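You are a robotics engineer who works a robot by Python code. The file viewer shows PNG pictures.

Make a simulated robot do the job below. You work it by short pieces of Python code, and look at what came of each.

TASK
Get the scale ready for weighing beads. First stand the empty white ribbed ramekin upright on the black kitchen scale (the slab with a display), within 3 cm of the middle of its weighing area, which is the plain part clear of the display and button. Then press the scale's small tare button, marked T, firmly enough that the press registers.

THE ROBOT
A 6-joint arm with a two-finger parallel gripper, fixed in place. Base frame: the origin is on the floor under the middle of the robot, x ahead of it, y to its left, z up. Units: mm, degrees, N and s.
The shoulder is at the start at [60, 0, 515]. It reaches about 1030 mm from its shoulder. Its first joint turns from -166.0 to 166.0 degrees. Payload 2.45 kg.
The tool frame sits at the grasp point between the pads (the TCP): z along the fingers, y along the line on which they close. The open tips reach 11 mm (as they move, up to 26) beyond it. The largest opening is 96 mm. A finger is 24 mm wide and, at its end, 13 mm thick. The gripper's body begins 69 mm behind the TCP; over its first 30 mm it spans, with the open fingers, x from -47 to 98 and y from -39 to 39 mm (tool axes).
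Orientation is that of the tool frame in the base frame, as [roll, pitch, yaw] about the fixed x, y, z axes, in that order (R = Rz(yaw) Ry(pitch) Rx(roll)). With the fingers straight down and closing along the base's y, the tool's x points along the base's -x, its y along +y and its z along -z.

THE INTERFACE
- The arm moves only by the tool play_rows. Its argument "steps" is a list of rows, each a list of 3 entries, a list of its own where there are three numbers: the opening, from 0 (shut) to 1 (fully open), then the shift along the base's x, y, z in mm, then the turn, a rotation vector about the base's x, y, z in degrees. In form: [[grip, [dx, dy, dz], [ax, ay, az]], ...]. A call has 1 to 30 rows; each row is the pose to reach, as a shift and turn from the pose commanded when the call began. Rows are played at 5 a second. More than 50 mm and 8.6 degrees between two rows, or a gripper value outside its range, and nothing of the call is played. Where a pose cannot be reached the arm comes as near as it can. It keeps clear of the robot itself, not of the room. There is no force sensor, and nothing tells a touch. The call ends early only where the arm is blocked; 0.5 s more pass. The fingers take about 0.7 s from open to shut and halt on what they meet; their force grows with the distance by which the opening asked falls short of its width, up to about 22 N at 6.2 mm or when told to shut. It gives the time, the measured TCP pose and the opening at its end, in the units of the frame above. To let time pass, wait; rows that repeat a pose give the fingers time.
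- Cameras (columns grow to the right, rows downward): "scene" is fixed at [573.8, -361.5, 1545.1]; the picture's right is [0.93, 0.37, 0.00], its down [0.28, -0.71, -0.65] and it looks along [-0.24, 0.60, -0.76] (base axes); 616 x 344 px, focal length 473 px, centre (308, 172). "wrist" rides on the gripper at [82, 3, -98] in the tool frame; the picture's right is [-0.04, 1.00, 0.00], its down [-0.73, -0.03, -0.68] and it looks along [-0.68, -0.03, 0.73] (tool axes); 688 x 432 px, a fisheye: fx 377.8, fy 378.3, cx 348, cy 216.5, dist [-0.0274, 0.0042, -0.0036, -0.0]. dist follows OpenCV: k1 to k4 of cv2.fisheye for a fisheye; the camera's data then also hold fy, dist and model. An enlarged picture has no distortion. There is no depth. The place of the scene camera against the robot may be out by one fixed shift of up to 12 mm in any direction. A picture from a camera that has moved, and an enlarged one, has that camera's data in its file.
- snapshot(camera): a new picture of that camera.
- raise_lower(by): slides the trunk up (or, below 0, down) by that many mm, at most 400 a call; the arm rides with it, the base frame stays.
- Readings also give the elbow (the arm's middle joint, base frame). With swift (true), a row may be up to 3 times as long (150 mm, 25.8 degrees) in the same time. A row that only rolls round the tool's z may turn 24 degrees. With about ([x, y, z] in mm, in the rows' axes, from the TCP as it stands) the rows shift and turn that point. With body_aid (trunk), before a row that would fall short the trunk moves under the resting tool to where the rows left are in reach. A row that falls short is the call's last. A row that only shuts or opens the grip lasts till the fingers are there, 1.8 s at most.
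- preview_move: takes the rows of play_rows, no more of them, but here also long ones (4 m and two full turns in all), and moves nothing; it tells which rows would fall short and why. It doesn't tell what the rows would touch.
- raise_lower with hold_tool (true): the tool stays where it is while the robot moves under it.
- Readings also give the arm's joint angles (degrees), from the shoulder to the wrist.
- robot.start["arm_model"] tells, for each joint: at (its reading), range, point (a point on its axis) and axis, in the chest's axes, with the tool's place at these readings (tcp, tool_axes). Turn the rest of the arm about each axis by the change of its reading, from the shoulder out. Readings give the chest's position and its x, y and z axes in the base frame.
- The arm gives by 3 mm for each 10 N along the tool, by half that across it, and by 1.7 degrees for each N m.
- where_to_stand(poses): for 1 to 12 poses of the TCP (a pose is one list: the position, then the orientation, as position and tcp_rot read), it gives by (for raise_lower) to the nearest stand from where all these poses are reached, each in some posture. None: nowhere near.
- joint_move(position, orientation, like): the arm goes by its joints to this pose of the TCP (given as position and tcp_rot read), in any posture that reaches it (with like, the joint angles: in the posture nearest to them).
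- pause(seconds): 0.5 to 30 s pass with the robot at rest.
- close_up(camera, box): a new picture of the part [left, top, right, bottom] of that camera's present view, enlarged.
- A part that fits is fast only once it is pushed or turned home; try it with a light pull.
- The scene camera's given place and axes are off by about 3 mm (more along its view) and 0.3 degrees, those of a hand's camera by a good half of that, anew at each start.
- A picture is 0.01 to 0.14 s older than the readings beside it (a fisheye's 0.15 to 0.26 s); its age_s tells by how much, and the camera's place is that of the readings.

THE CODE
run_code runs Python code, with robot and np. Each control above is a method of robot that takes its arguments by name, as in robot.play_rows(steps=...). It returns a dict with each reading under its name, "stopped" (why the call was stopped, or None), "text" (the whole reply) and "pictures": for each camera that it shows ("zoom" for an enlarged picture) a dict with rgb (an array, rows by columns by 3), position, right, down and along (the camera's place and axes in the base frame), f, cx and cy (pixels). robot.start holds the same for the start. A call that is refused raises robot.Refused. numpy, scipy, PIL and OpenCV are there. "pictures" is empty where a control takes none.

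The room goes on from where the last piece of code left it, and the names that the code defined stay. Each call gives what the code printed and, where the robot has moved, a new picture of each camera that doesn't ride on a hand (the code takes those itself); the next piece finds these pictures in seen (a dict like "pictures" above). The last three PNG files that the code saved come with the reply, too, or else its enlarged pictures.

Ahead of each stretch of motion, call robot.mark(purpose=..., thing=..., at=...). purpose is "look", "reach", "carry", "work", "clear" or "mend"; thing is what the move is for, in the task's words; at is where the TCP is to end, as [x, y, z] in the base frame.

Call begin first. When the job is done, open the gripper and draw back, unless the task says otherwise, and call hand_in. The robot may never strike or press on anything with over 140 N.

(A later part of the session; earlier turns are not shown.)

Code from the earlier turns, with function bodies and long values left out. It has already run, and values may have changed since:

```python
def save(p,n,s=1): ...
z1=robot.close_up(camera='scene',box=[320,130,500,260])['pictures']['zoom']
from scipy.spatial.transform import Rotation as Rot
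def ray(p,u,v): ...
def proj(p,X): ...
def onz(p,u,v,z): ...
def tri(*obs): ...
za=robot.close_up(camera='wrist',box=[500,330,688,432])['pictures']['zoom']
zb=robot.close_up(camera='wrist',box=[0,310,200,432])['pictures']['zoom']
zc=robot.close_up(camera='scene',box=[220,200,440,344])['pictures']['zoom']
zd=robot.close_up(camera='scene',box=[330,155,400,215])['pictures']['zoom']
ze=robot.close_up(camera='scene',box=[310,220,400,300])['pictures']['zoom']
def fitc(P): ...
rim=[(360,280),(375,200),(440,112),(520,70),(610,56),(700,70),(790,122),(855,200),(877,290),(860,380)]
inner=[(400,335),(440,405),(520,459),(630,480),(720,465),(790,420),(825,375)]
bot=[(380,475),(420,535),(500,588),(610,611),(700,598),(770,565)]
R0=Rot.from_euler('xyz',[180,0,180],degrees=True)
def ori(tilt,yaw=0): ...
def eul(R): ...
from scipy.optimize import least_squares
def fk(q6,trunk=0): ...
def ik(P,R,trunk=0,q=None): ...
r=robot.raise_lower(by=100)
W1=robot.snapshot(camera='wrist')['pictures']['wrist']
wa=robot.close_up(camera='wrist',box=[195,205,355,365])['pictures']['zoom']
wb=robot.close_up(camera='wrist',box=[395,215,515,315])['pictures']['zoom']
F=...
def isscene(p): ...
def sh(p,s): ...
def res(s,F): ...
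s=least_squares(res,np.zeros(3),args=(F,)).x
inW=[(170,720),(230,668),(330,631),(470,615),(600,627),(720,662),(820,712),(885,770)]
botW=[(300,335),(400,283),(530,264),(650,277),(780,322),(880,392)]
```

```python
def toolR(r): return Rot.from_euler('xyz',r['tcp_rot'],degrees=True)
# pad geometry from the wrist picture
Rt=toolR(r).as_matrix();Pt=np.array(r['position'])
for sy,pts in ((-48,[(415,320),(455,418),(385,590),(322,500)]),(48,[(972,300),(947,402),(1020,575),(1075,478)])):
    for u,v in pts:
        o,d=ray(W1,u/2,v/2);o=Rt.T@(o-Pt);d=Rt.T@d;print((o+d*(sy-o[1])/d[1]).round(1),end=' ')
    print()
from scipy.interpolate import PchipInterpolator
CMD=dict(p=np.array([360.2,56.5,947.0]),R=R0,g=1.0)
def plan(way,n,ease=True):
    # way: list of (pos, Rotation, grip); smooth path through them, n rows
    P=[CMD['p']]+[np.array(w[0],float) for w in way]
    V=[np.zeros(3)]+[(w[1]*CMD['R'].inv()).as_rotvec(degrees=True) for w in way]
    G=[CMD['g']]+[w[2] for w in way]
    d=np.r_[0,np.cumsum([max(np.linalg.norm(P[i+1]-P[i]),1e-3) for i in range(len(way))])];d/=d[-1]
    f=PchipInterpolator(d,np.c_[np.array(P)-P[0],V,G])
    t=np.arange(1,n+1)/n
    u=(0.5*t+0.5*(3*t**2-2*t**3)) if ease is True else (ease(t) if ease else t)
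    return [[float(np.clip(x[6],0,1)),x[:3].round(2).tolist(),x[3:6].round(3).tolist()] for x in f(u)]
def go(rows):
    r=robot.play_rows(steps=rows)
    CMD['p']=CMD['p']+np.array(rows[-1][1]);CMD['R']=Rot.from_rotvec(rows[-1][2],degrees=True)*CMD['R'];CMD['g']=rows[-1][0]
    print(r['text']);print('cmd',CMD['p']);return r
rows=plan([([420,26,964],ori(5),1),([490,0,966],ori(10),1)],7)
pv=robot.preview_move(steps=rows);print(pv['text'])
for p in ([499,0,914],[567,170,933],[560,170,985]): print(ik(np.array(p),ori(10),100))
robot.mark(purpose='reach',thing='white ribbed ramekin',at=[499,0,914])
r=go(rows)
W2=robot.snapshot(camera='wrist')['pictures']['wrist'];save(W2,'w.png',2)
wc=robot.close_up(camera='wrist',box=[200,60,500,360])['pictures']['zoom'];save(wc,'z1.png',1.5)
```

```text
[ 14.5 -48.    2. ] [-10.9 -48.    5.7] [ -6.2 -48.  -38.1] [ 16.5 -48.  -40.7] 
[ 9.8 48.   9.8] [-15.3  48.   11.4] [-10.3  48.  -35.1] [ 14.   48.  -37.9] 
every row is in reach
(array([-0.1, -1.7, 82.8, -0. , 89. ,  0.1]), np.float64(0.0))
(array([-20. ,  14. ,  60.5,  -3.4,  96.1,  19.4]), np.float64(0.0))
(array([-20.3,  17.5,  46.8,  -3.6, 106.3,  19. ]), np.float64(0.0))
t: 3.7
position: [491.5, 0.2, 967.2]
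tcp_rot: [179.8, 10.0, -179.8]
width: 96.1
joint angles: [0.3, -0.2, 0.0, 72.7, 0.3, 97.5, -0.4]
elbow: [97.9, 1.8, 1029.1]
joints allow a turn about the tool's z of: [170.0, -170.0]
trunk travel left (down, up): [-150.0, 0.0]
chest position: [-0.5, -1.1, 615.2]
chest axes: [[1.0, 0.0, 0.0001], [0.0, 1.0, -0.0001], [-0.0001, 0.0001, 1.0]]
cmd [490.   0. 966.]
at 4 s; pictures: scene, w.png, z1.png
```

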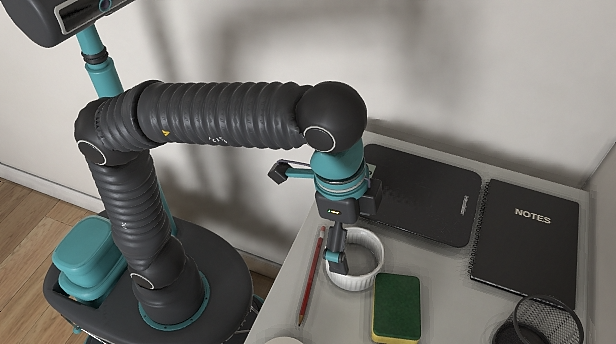

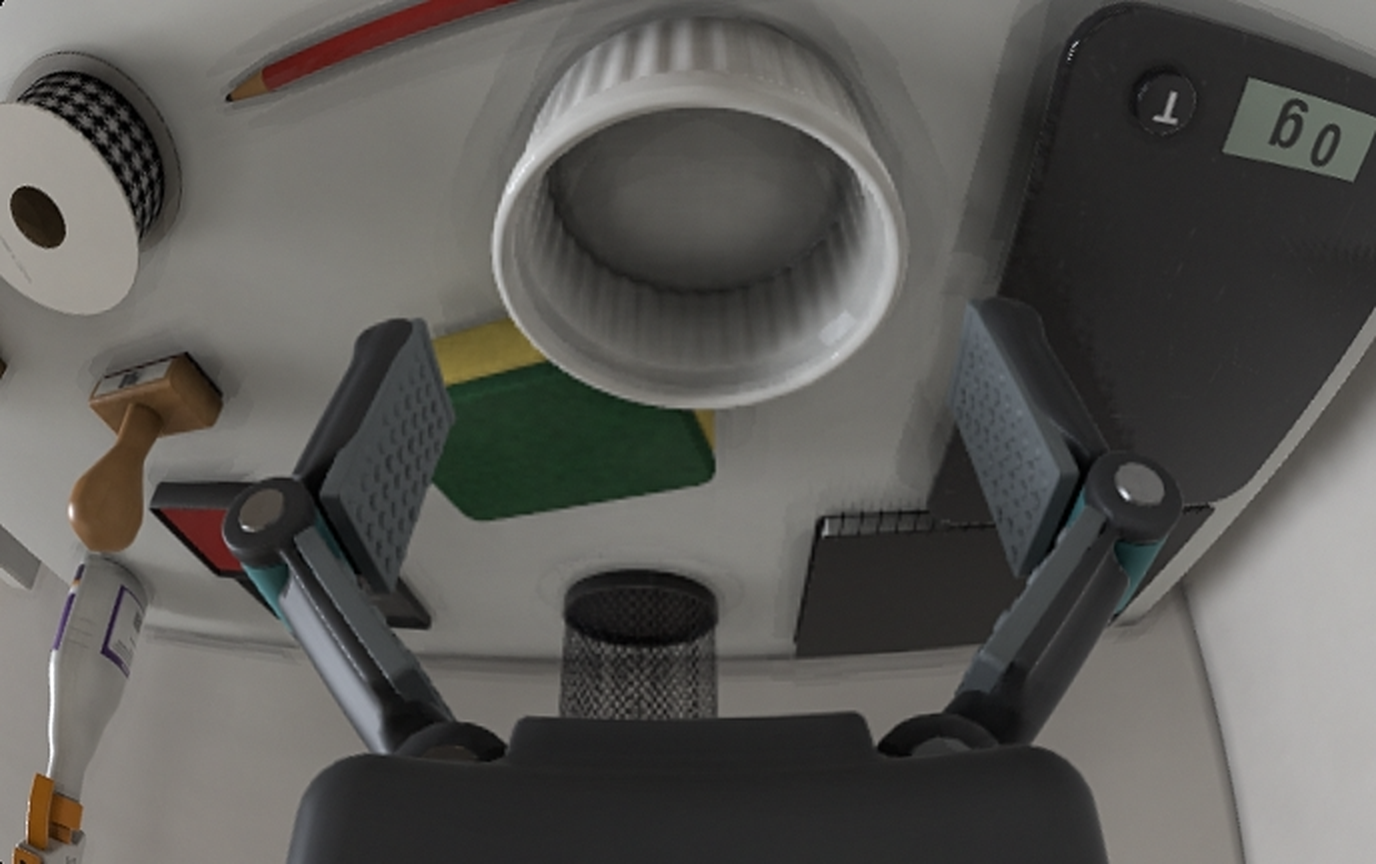

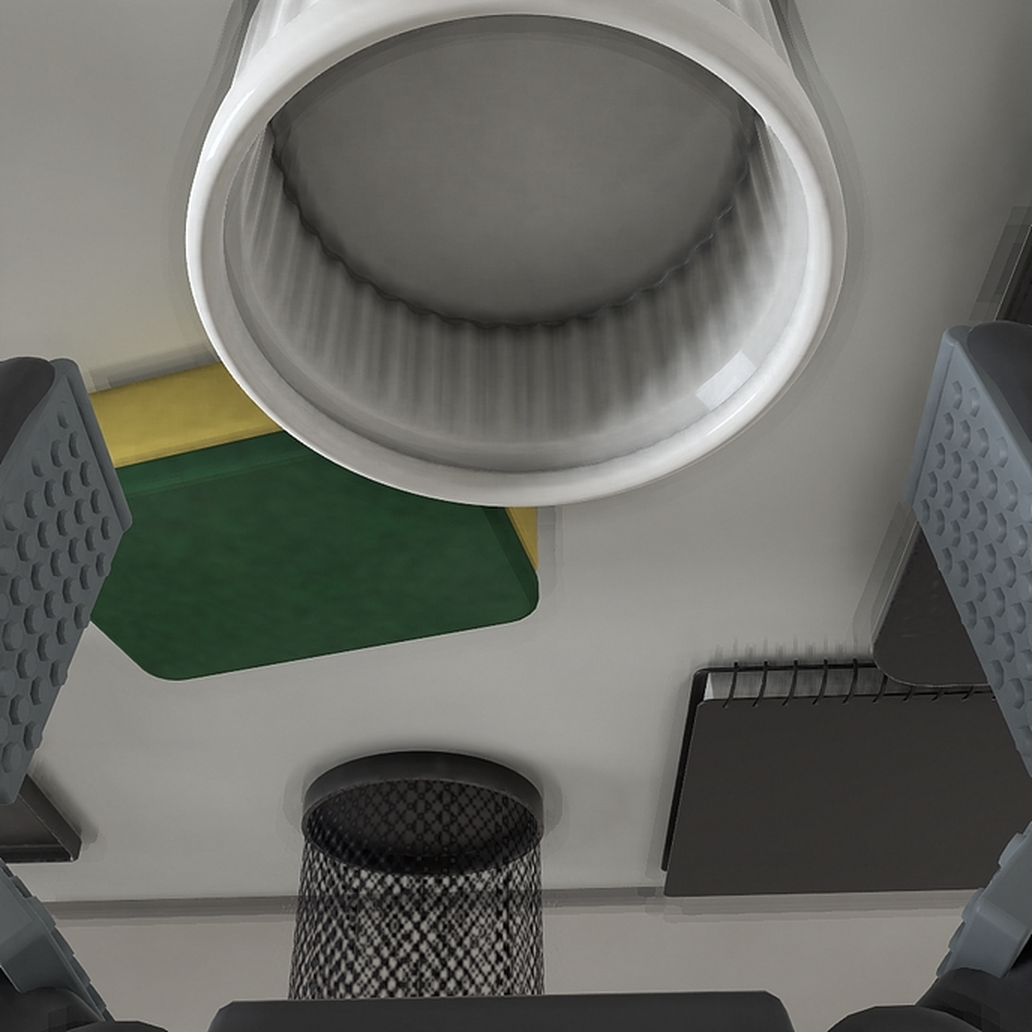

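```python
outW=[(186,245),(197,310),(240,385),(320,454),(420,494),(520,506),(620,494),(720,450),(800,370),(838,295),(847,235)]
inW2=[(270,122),(330,70),(420,29),(520,15),(620,30),(700,66),(760,118)]
for z in (924,926,928,930): print(z,fitc([onz(wc,u/1.5,v/1.5,z) for u,v in outW]),fitc([onz(wc,u/1.5,v/1.5,z) for u,v in inW2]))
Rt=toolR(r).as_matrix();Pt=np.array(r['position'])
for dl in (0,1,1.5,2):
  for sy,pts in ((-48,[(72,360),(131,523),(10,803)]),(48,[(946,330),(903,497)])):
    for u,v in pts:
        o,d=ray(wc,u/1.5,v/1.5);o=Rt.T@(o-Pt);d=Rt.T@d;print((o+d*(sy-dl-o[1])/d[1]).round(1),end=' ')
  print()
wd=robot.close_up(camera='wrist',box=[545,10,688,110])['pictures']['zoom'];save(wd,'z1.png',1.5)
zh=robot.close_up(camera='scene',box=[305,200,405,300])['pictures']['zoom'];save(zh,'z2.png',2)
```

```text
924 (array([502.2,   0.8]), np.float64(45.1), np.float64(0.35)) (array([5.005e+02, 5.000e-01]), np.float64(40.1), np.float64(0.04))
926 (array([500.5,   0.9]), np.float64(44.4), np.float64(0.35)) (array([498.8,   0.6]), np.float64(39.5), np.float64(0.03))
928 (array([498.8,   0.9]), np.float64(43.7), np.float64(0.34)) (array([497.1,   0.6]), np.float64(38.9), np.float64(0.03))
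930 (array([497. ,   0.9]), np.float64(43.0), np.float64(0.33)) (array([495.4,   0.6]), np.float64(38.2), np.float64(0.03))
[ 13.3 -48.    8.9] [-10.9 -48.    9.1] [ -7.6 -48.  -34.1] [11.4 48.  11.7] [-12.9  48.   11.8] 
[ 11.9 -49.   11. ] [-12.8 -49.   11.2] [ -9.4 -49.  -32.9] [13.  47.   9.3] [-10.8  47.    9.4] 
[ 11.2 -49.5  12. ] [-13.7 -49.5  12.2] [-10.3 -49.5 -32.3] [13.8 46.5  8.1] [-9.7 46.5  8.2] 
[ 10.6 -50.   13. ] [-14.6 -50.   13.2] [-11.2 -50.  -31.7] [14.5 46.   6.9] [-8.7 46.   7. ]
at 4 s; pictures: z1.png, z2.png
```

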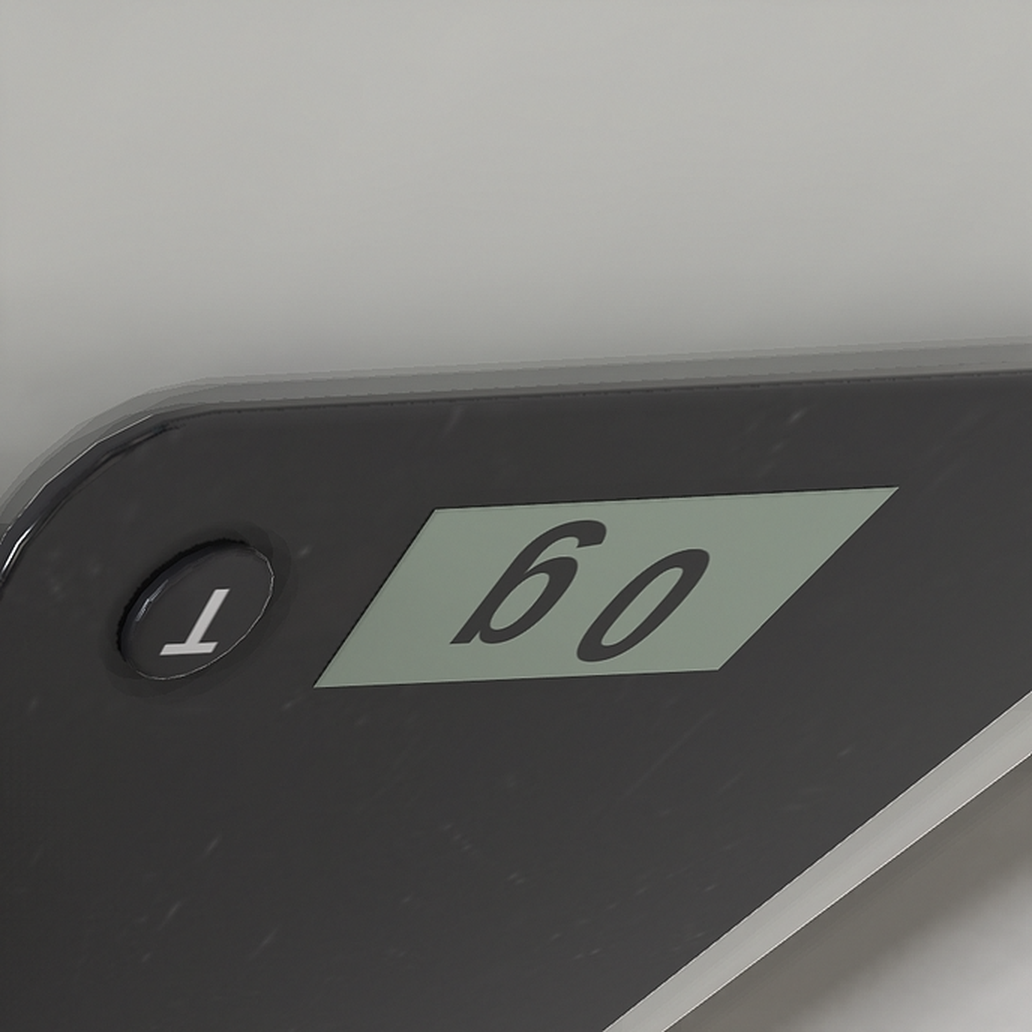

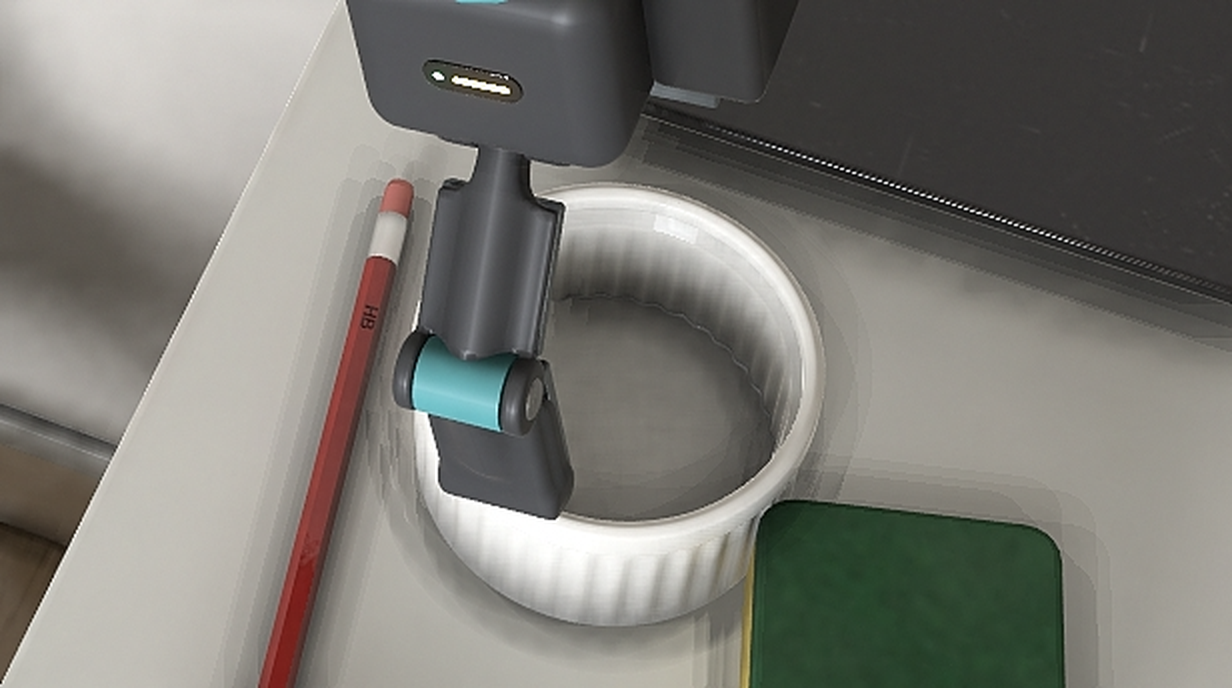

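```python
F['Tfoot'].append((wd,221/1.5,590/1.5));F['Ta'].append((wd,163/1.5,651/1.5));F['Tb'].append((wd,216/1.5,648/1.5))
F['d4'].append((wd,436/1.5,510/1.5));F['d3'].append((wd,314/1.5,688/1.5));F['d1'].append((wd,898/1.5,488/1.5));F['d2'].append((wd,718/1.5,670/1.5))
s=least_squares(res,np.zeros(3),args=(F,)).x;print('shift',s)
for k,o in F.items(): print(k,tri(*[(sh(p,s),u,v) for p,u,v in o]))
rows=plan([([497,1,945],ori(10),1),([499.5,1,912.5],ori(10),1)],5)
last=rows[-1]
rows+= [[0.0,last[1],last[2]]]
robot.mark(purpose='reach',thing='white ribbed ramekin',at=[499.5,1,912.5])
r=go(rows)
W3=robot.snapshot(camera='wrist')['pictures']['wrist'];save(W3,'w.png',2)
zi=robot.close_up(camera='scene',box=[305,200,405,300])['pictures']['zoom'];save(zi,'z2.png',2)
```

```text
shift [-2.54218943 -5.59438887 -5.3676427 ]
Tfoot (array([460. , 115. , 901.2]), [np.float64(0.0), np.float64(0.2), np.float64(0.1)])
Ta (array([468.1, 111.4, 901.3]), [np.float64(0.2), np.float64(0.2), np.float64(0.1)])
Tb (array([467.9, 118.9, 901.2]), [np.float64(0.0), np.float64(0.0), np.float64(0.0)])
d4 (array([452.2, 139.9, 898.3]), [np.float64(0.0), np.float64(0.2), np.float64(0.2)])
d3 (array([476.1, 140. , 898.4]), [np.float64(0.1), np.float64(0.1), np.float64(0.1)])
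d1 (array([452.1, 200.6, 897.4]), [np.float64(0.5), np.float64(0.2), np.float64(0.4)])
d2 (array([476. , 201.1, 897.5]), [np.float64(0.9), np.float64(0.5), np.float64(0.5)])
tip (array([ 459. , -120.9,  883.4]), [np.float64(0.4), np.float64(0.4)])
HB (array([438.3,  10.7, 888. ]), [np.float64(0.4), np.float64(0.4)])
t: 6.5
position: [500.0, 0.7, 913.5]
tcp_rot: [179.9, 10.1, -179.8]
width: 88.8
joint angles: [-0.1, -1.4, 0.0, 82.3, 0.1, 89.1, 0.0]
elbow: [87.7, 1.1, 1031.6]
joints allow a turn about the tool's z of: [170.0, -170.0]
trunk travel left (down, up): [-150.0, 0.0]
chest position: [-0.5, -1.2, 615.2]
chest axes: [[1.0, 0.0, 0.0], [0.0, 1.0, -0.0001], [0.0, 0.0001, 1.0]]
cmd [499.5   1.  912.5]
at 7 s; pictures: scene, w.png, z2.png
```

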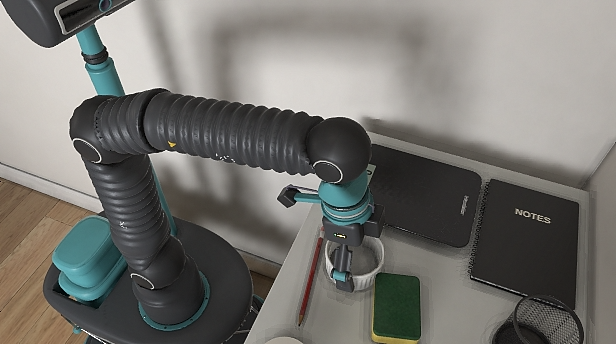

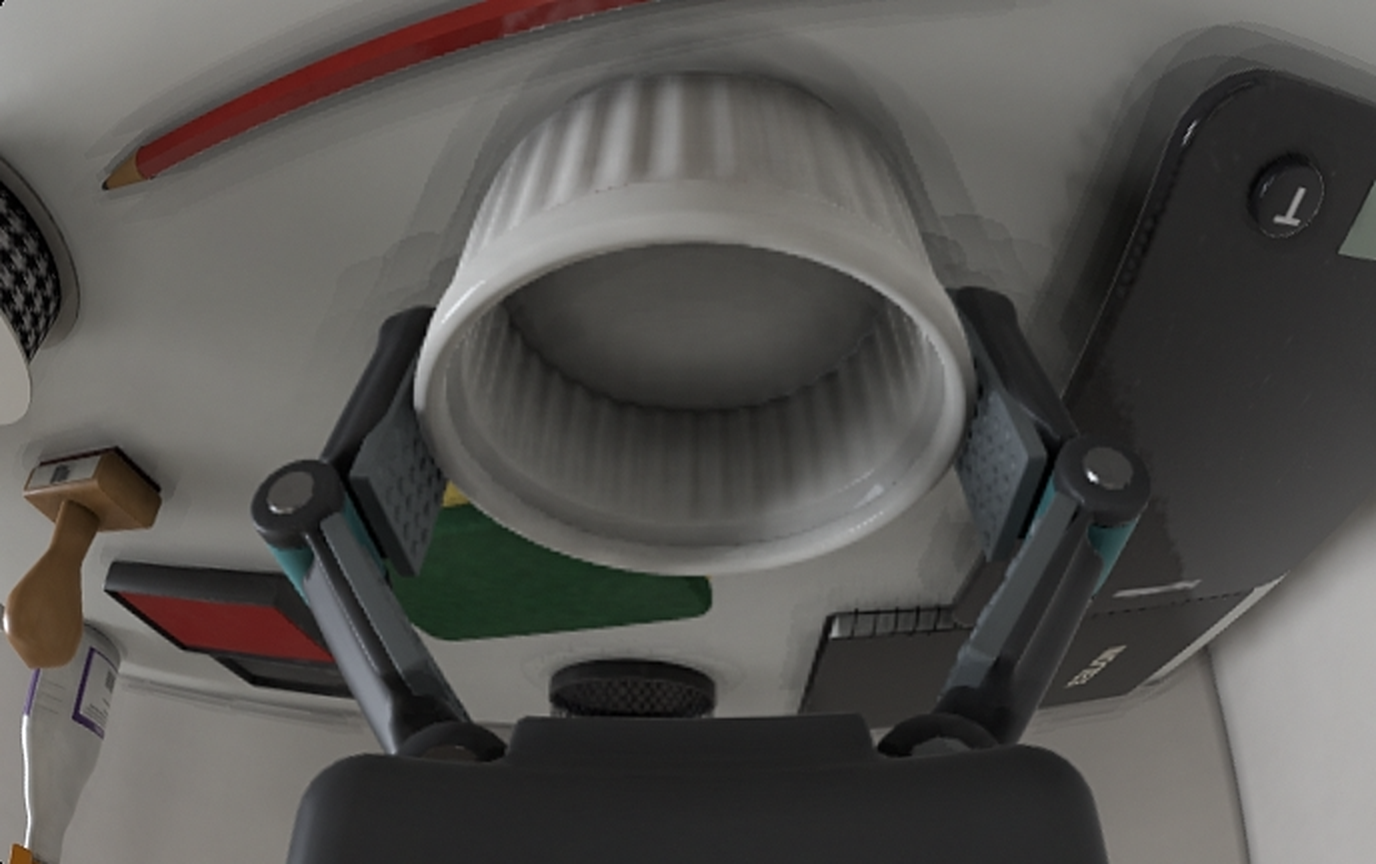

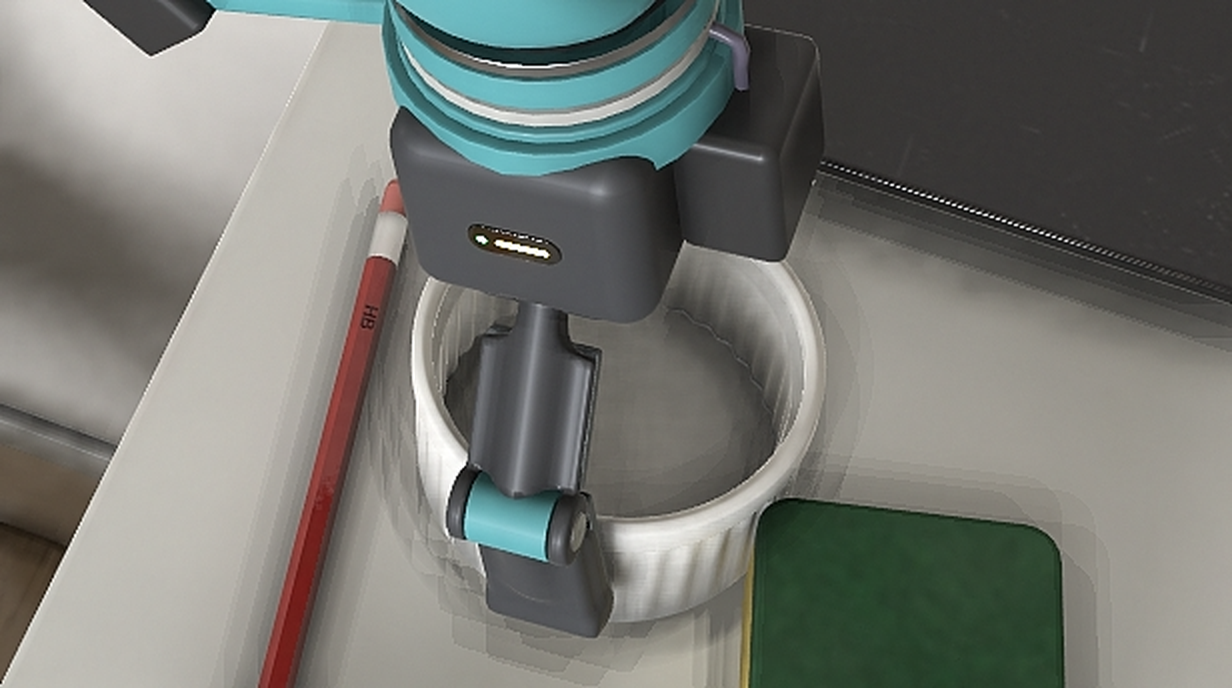

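```python
R10=ori(10)
way=[([499.5,3,935],R10,0),([508,32,957],R10,0),([556,140,960],R10,0),([568,170.5,945],R10,0),([568,170.5,931],R10,0)]
def ez(t): return 0.15*t+0.85*(3*t**2-2*t**3)
rows=plan(way,16,ez)
for x in rows: print((CMD['p']+x[1]).round(1))
print(robot.preview_move(steps=rows)['text'])
robot.mark(purpose='carry',thing='white ribbed ramekin',at=[568,170.5,931])
r=go(rows)
W4=robot.snapshot(camera='wrist')['pictures']['wrist'];save(W4,'w.png',2)
zj=robot.close_up(camera='scene',box=[330,130,490,250])['pictures']['zoom'];save(zj,'z2.png',2)
```

```text
[499.5   1.1 917.4]
[499.5   1.7 926.2]
[499.5   3.4 936.3]
[501.8  12.2 947.6]
[506.8  28.2 956.3]
[512.4  44.1 957.8]
[519.9  61.8 958.6]
[528.6  80.6 959.2]
[537.7  99.8 959.7]
[546.4 118.2 959.9]
[553.9 135.  960. ]
[560.7 151.6 958.1]
[566.4 166.3 951.3]
[568.  170.5 944.1]
[568.  170.5 936. ]
[568.  170.5 931. ]
every row is in reach
t: 10.0
position: [569.2, 170.8, 932.2]
tcp_rot: [-180.0, 10.1, -179.9]
width: 88.8
joint angles: [-19.8, 14.3, 0.0, 59.9, -3.4, 96.2, 19.1]
elbow: [194.0, 47.0, 1005.3]
joints allow a turn about the tool's z of: [150.0, -190.0]
trunk travel left (down, up): [-150.0, 0.0]
chest position: [-0.5, -1.1, 615.2]
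chest axes: [[1.0, 0.0, 0.0], [0.0, 1.0, -0.0002], [0.0, 0.0002, 1.0]]
cmd [568.  170.5 931. ]
at 10 s; pictures: scene, w.png, z2.png
```

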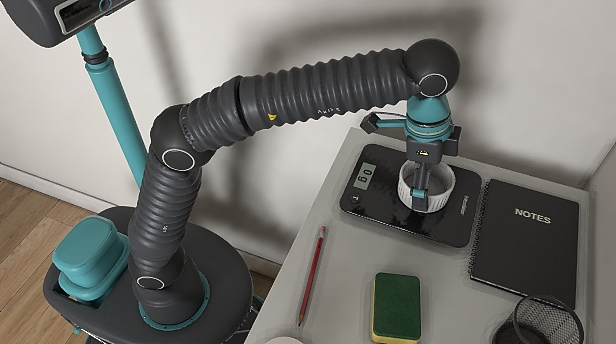

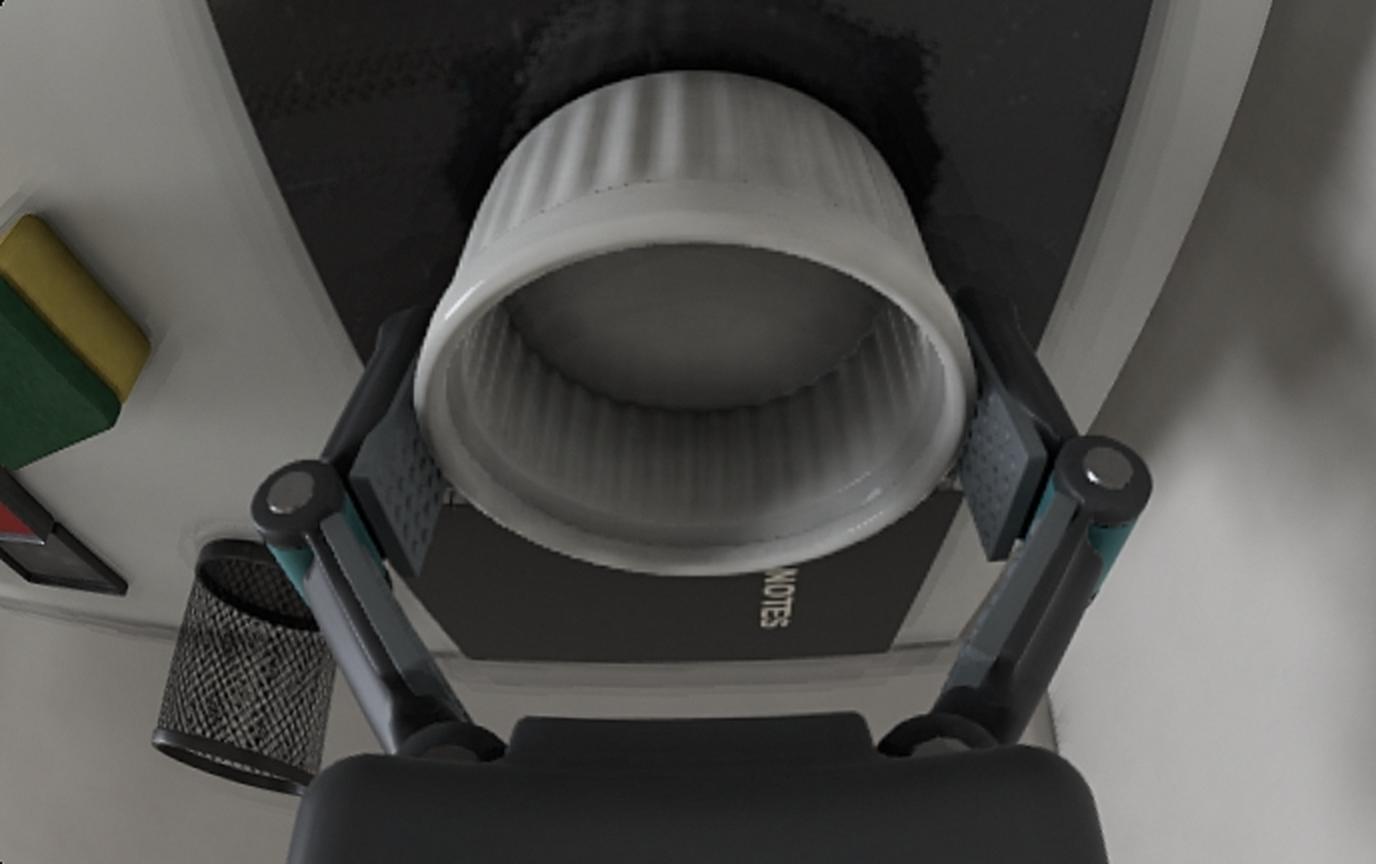

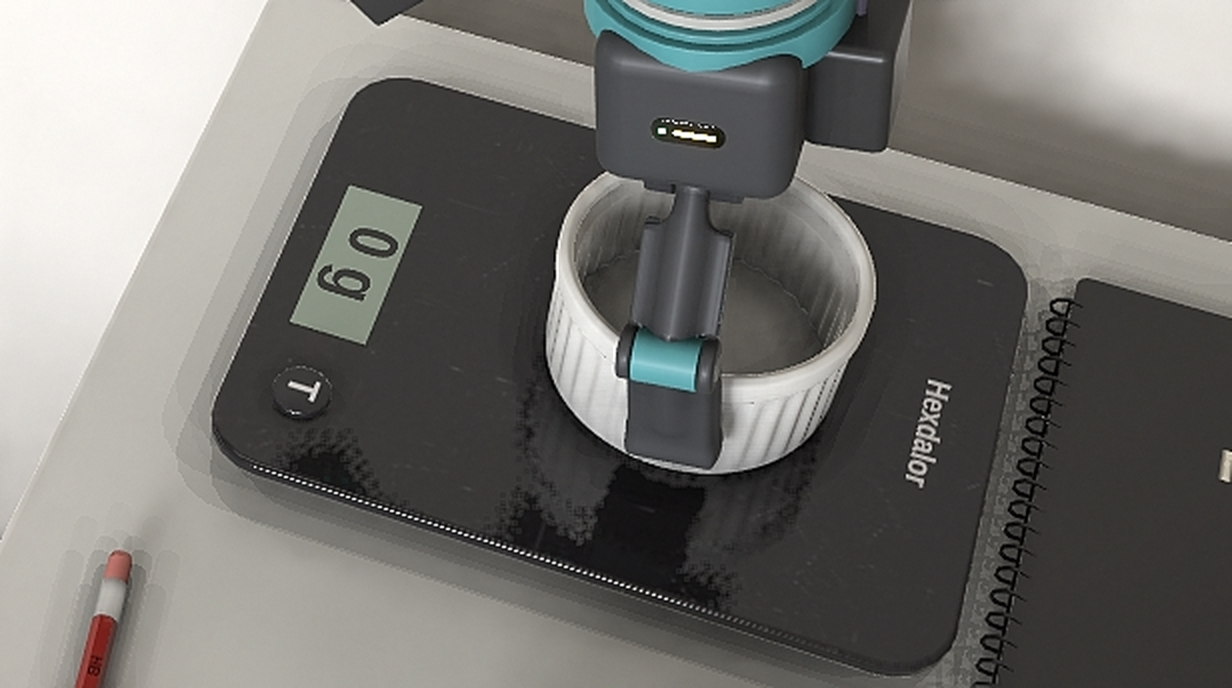

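```python
robot.mark(purpose='carry',thing='white ribbed ramekin',at=[568,170.5,929])
r=go([[0,[0,0,-2],[0,0,0]]])
W5=robot.snapshot(camera='wrist')['pictures']['wrist'];save(W5,'w.png',2)
zj=robot.close_up(camera='scene',box=[330,130,490,250])['pictures']['zoom'];save(zj,'z2.png',2)
```

```text
t: 10.4
position: [569.6, 169.6, 931.4]
tcp_rot: [179.9, 10.1, -179.9]
width: 88.8
joint angles: [-19.8, 14.2, 0.0, 60.1, -3.4, 96.1, 19.1]
elbow: [194.0, 47.0, 1005.3]
joints allow a turn about the tool's z of: [150.0, -190.0]
trunk travel left (down, up): [-150.0, 0.0]
chest position: [-0.5, -1.1, 615.3]
chest axes: [[1.0, 0.0, 0.0], [0.0, 1.0, -0.0001], [0.0, 0.0001, 1.0]]
cmd [568.  170.5 929. ]
at 10 s; pictures: scene, w.png, z2.png
```

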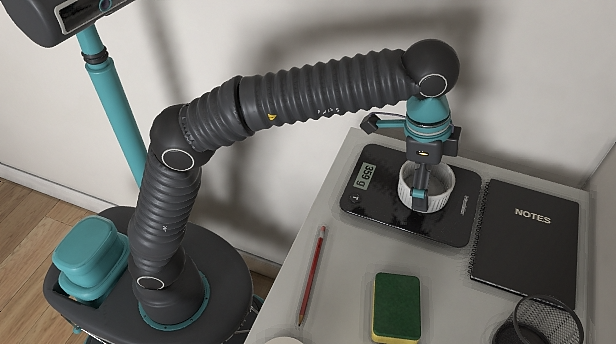

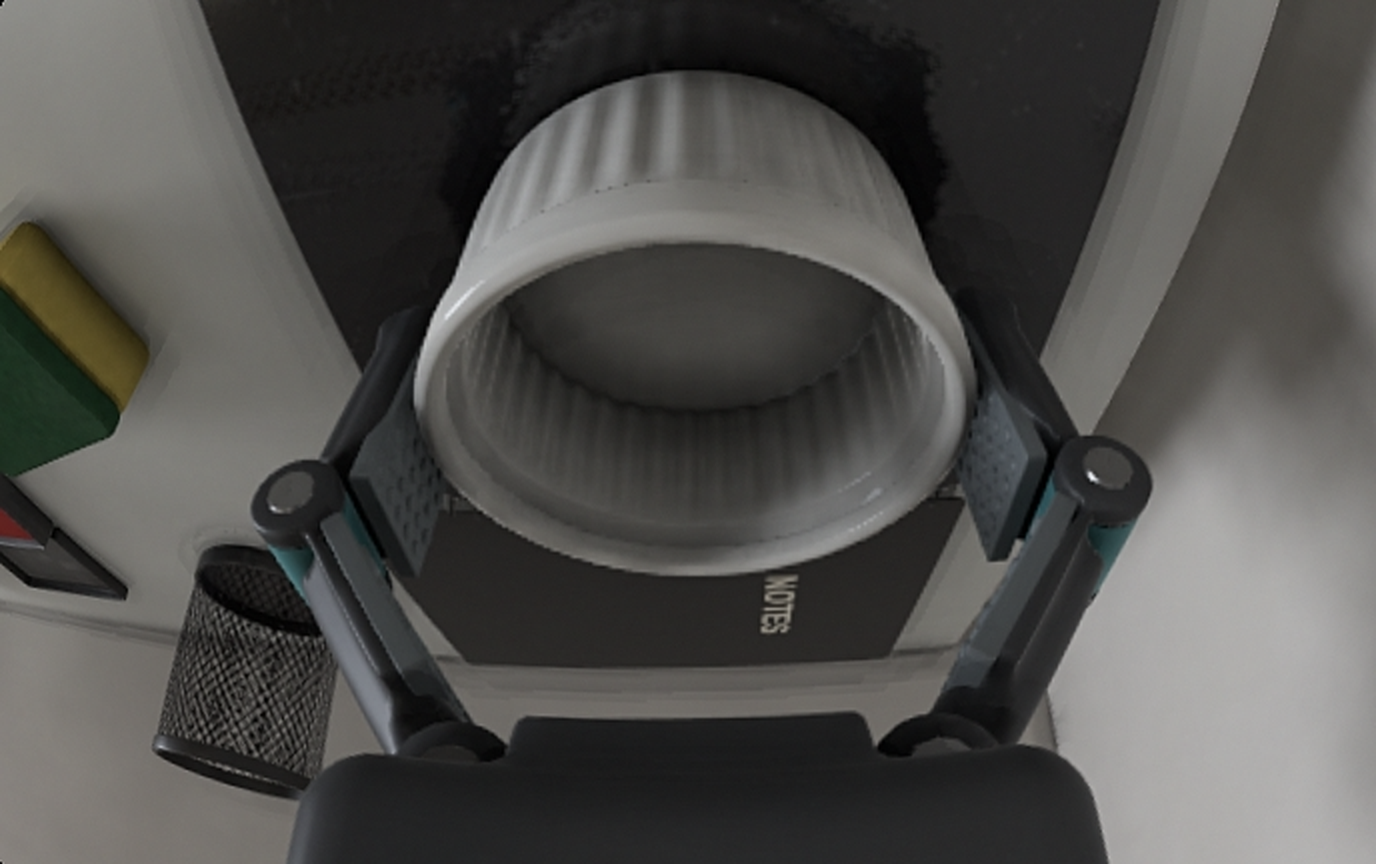

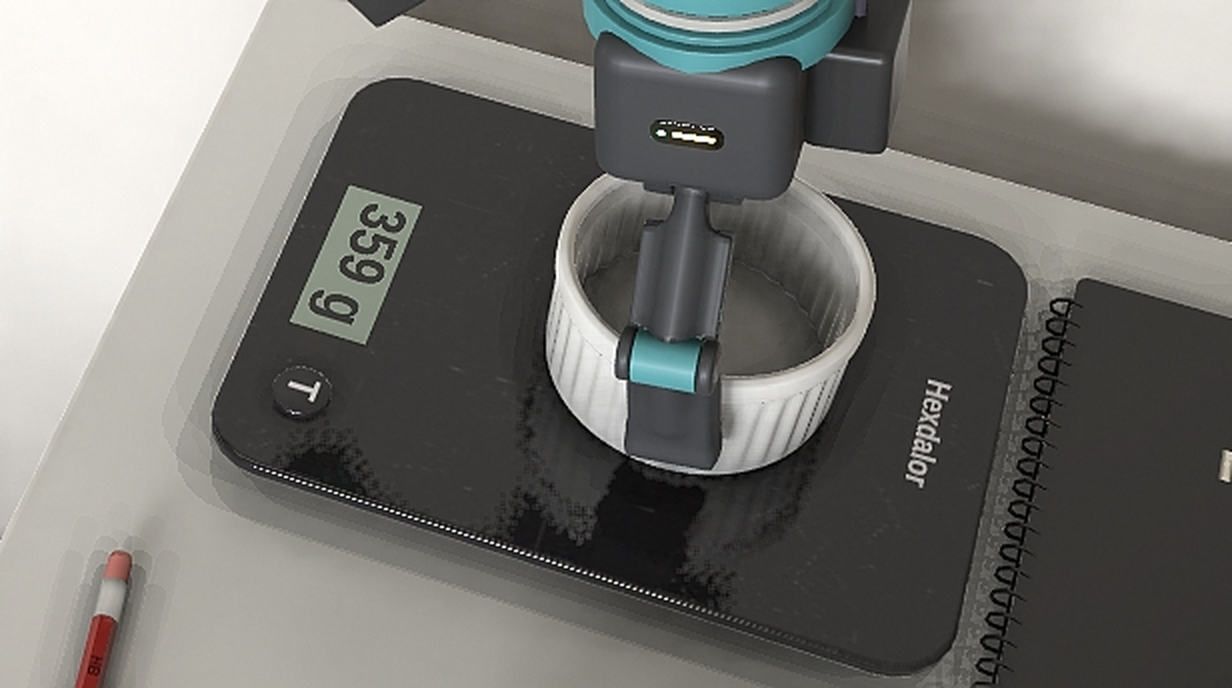

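```python
robot.mark(purpose='clear',thing='white ribbed ramekin',at=[563,170.5,972])
rows=[[1.0,[0,0,0],[0,0,0]]]
CMD['g']=1.0
way=[([567,170.5,950],R10,1),([562,170.5,970],R10,1),([535,160,979],ori(8),1),([500,138,975],ori(4),0.9),([470,119,961],ori(0.5),0.0),([463.5,115.3,943],ori(0),0)]
rr=plan(way,12,lambda t:0.4*t+0.6*(3*t**2-2*t**3))
for x in rr: print(round(x[0],2),(CMD['p']+x[1]).round(1),x[2])
rows+=rr
print(robot.preview_move(steps=rows)['text'])
```

```text
1.0 [567.8 170.5 936.8] [0.0, 0.0, 0.0]
1.0 [567.2 170.5 948. ] [0.0, 0.0, 0.0]
1.0 [564.8 170.5 963.3] [0.0, 0.0, 0.0]
1.0 [557.3 169.4 973.5] [-0.0, 0.214, -0.0]
1.0 [539.5 162.1 978.7] [-0.0, 1.601, -0.0]
0.99 [523.3 153.4 978.4] [-0.0, 3.202, -0.0]
0.94 [507.8 143.1 976.4] [-0.0, 5.067, -0.0]
0.77 [492.9 133.5 973.3] [-0.0, 6.839, -0.0]
0.25 [478.8 124.4 967.7] [-0.0, 8.557, -0.0]
0.0 [469.8 118.9 960.7] [-0.0, 9.518, -0.0]
0.0 [465.4 116.3 951.4] [-0.0, 9.887, -0.0]
0.0 [463.5 115.3 943. ] [-0.0, 10.0, -0.0]
every row is in reach
at 10 s; pictures: scene
```

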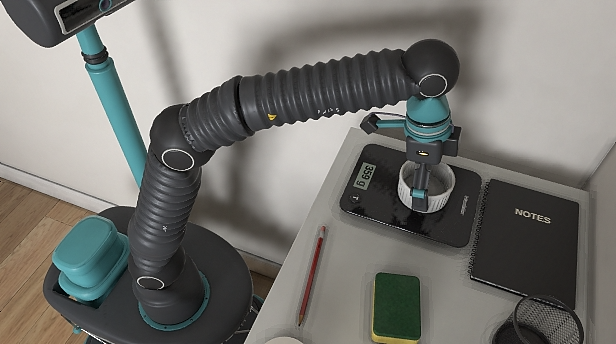

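```python
robot.mark(purpose='clear',thing='white ribbed ramekin',at=[562,170.5,972])
rows=[[1.0,[0,0,0],[0,0,0]]]+plan([([567,170.5,950],R10,1),([562,170.5,972],R10,1)],3)
r=go(rows)
robot.mark(purpose='reach',thing='tare button T',at=[463.5,115.3,943])
rows=plan([([535,160,978],ori(8),1),([505,141,976],ori(4.5),0.7),([480,125,967],ori(1.5),0.0),([463.5,115.3,943],ori(0),0)],8)
r=go(rows)
W6=robot.snapshot(camera='wrist')['pictures']['wrist'];save(W6,'w.png',2)
we=robot.close_up(camera='wrist',box=[268,60,428,220])['pictures']['zoom'];save(we,'z1.png',1.5)
zk=robot.close_up(camera='scene',box=[320,130,480,250])['pictures']['zoom'];save(zk,'z2.png',2)
```

```text
t: 12.1
position: [563.8, 171.0, 971.1]
tcp_rot: [179.9, 10.1, -179.9]
width: 96.0
joint angles: [-20.1, 16.7, 0.0, 50.0, -3.5, 103.7, 18.8]
elbow: [209.8, 55.7, 1002.3]
joints allow a turn about the tool's z of: [150.0, -190.0]
trunk travel left (down, up): [-150.0, 0.0]
chest position: [-0.5, -1.1, 615.2]
chest axes: [[1.0, 0.0, 0.0], [0.0, 1.0, -0.0002], [0.0, 0.0002, 1.0]]
cmd [562.  170.5 972. ]
t: 14.2
position: [466.0, 114.7, 943.7]
tcp_rot: [179.9, 0.1, -179.7]
width: 0.1
joint angles: [-15.8, 2.8, 0.0, 72.5, 0.1, 104.6, 15.6]
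elbow: [116.3, 18.4, 1024.8]
joints allow a turn about the tool's z of: [150.0, -180.0]
trunk travel left (down, up): [-150.0, 0.0]
chest position: [-0.4, -1.1, 615.2]
chest axes: [[1.0, 0.0, -0.0001], [0.0, 1.0, -0.0001], [0.0001, 0.0001, 1.0]]
cmd [463.5 115.3 943. ]
at 14 s; pictures: scene, w.png, z1.png, z2.png
```

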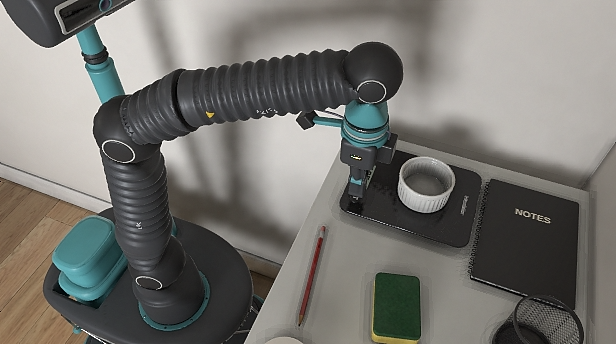

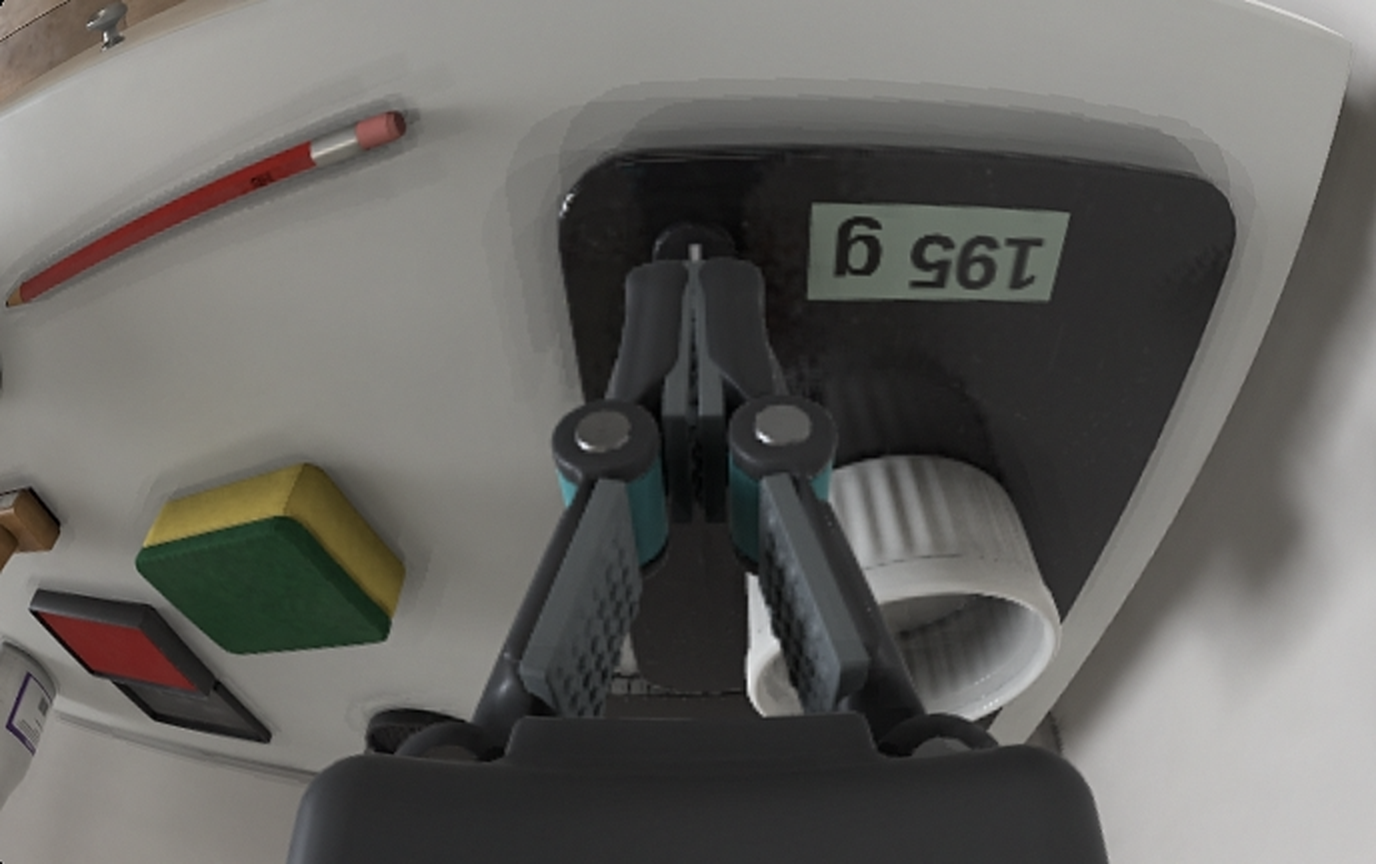

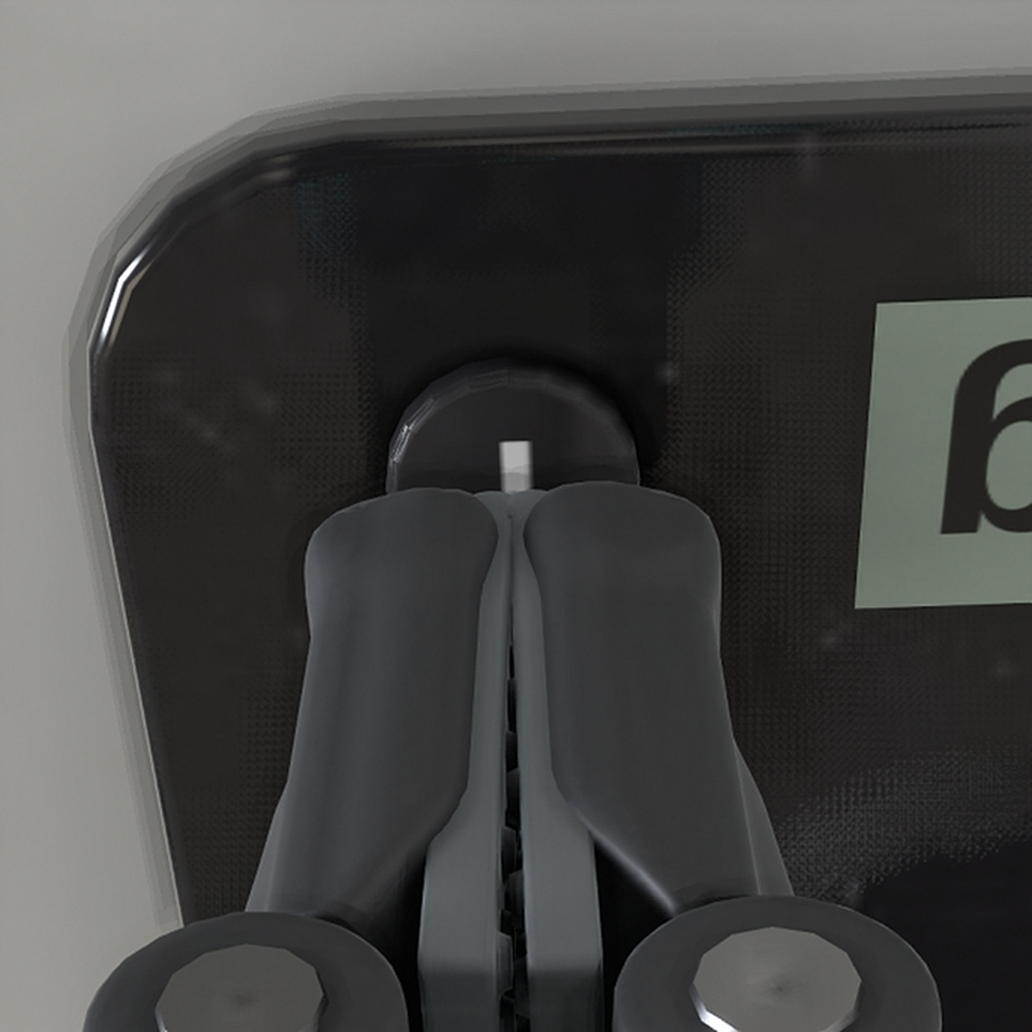

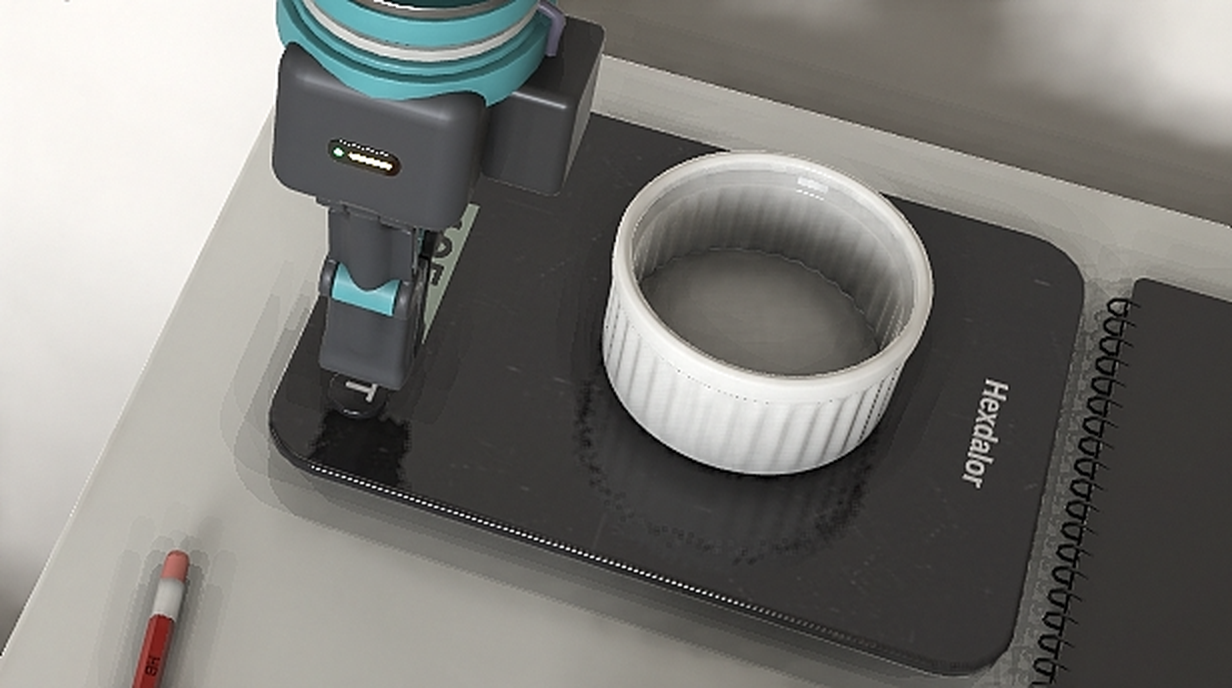

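```python
Rt=toolR(r).as_matrix();Pt=np.array(r['position'])
o,d=ray(we,512/1.5,491/1.5);o=Rt.T@(o-Pt);d=Rt.T@d
for x in (11,12,13): print('tip',(o+d*(x-o[0])/d[0]).round(1))
print('Tfoot',onz(we,515/1.5,441/1.5,901.2),tri((we,515/1.5,441/1.5),*[(sh(p,s),u,v) for p,u,v in F['Tfoot']]))
print('d4',tri((we,877/1.5,303/1.5),*[(sh(p,s),u,v) for p,u,v in F['d4']]))
print('d3',tri((we,855/1.5,608/1.5),*[(sh(p,s),u,v) for p,u,v in F['d3']]))
print('btn edges',onz(we,389/1.5,480/1.5,900.5),onz(we,639/1.5,478/1.5,900.5))
rim2=[(612,262),(625,213),(680,168),(762,151),(840,166),(905,212),(933,282)]
for z in (944,946): print(fitc([onz(sh(zk,s),u/2,v/2,z) for u,v in rim2]))
print('tip scene',[onz(sh(zk,s),u/2,v/2,z).round(1) for u,v in [(320,370),(402,389)] for z in (916,920)])
print([onz(sh(z1,s),u,v,898.2).round(1) for u,v in [(185,52),(124,185),(140,212),(430,303),(465,290),(498,135),(480,110),(215,36)]])
```

```text
tip [11.   1.1 26.2]
tip [12.   1.1 24.5]
tip [13.   1.2 22.7]
Tfoot [460.44200743 115.70210255 901.2       ] (array([460.2, 115.3, 901. ]), [np.float64(0.5), np.float64(0.3), np.float64(0.2), np.float64(0.3)])
d4 (array([452.4, 140.1, 898.2]), [np.float64(0.4), np.float64(0.1), np.float64(0.2), np.float64(0.3)])
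d3 (array([476.3, 140.1, 898.4]), [np.float64(0.4), np.float64(0.2), np.float64(0.1), np.float64(0.2)])
btn edges [463.49951516 106.74081952 900.5       ] [464.00976215 124.2580015  900.5       ]
(array([568.3, 168.5]), np.float64(45.6), np.float64(0.96))
(array([568.3, 166.7]), np.float64(45.4), np.float64(0.96))
tip scene [array([453.9, 105.9, 916. ]), array([454.6, 102.9, 920. ]), array([478.1, 108.2, 916. ]), array([478.7, 105.1, 920. ])]
[array([442.8, 229.9, 898.2]), array([441.8, 103.5, 898.2]), array([458.2,  87.1, 898.2]), array([640.2,  88.3, 898.2]), array([658.1, 105.2, 898.2]), array([658.3, 235.1, 898.2]), array([643.7, 252.8, 898.2]), array([457.9, 252.7, 898.2])]
at 14 s; pictures: none, as the robot has not moved
```

```python
robot.mark(purpose='work',thing='tare button T',at=[462,115.8,921])
rows=[[0,[-0.8,0.3,-6],[0,0,0]],[0,[-1.5,0.5,-13],[0,0,0]],[0,[-1.5,0.5,-17.5],[0,0,0]],[0,[-1.5,0.5,-20.2],[0,0,0]],[0,[-1.5,0.5,-22],[0,0,0]]]
r=go(rows)
W7=robot.snapshot(camera='wrist')['pictures']['wrist'];save(W7,'w.png',2)
wf=robot.close_up(camera='wrist',box=[268,60,428,220])['pictures']['zoom'];save(wf,'z1.png',1.5)
zl=robot.close_up(camera='scene',box=[325,160,405,225])['pictures']['zoom'];save(zl,'z2.png',2)
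```

```text
t: 15.4
position: [463.9, 116.0, 923.0]
tcp_rot: [179.9, 0.2, -179.8]
width: 0.1
joint angles: [-15.9, 1.5, 0.0, 77.1, 0.0, 101.3, 15.8]
elbow: [109.9, 16.0, 1030.6]
joints allow a turn about the tool's z of: [150.0, -180.0]
trunk travel left (down, up): [-150.0, 0.0]
chest position: [-0.5, -1.1, 615.3]
chest axes: [[1.0, 0.0, 0.0], [0.0, 1.0, -0.0001], [0.0, 0.0001, 1.0]]
cmd [462.  115.8 921. ]
at 15 s; pictures: scene, w.png, z1.png, z2.png
```

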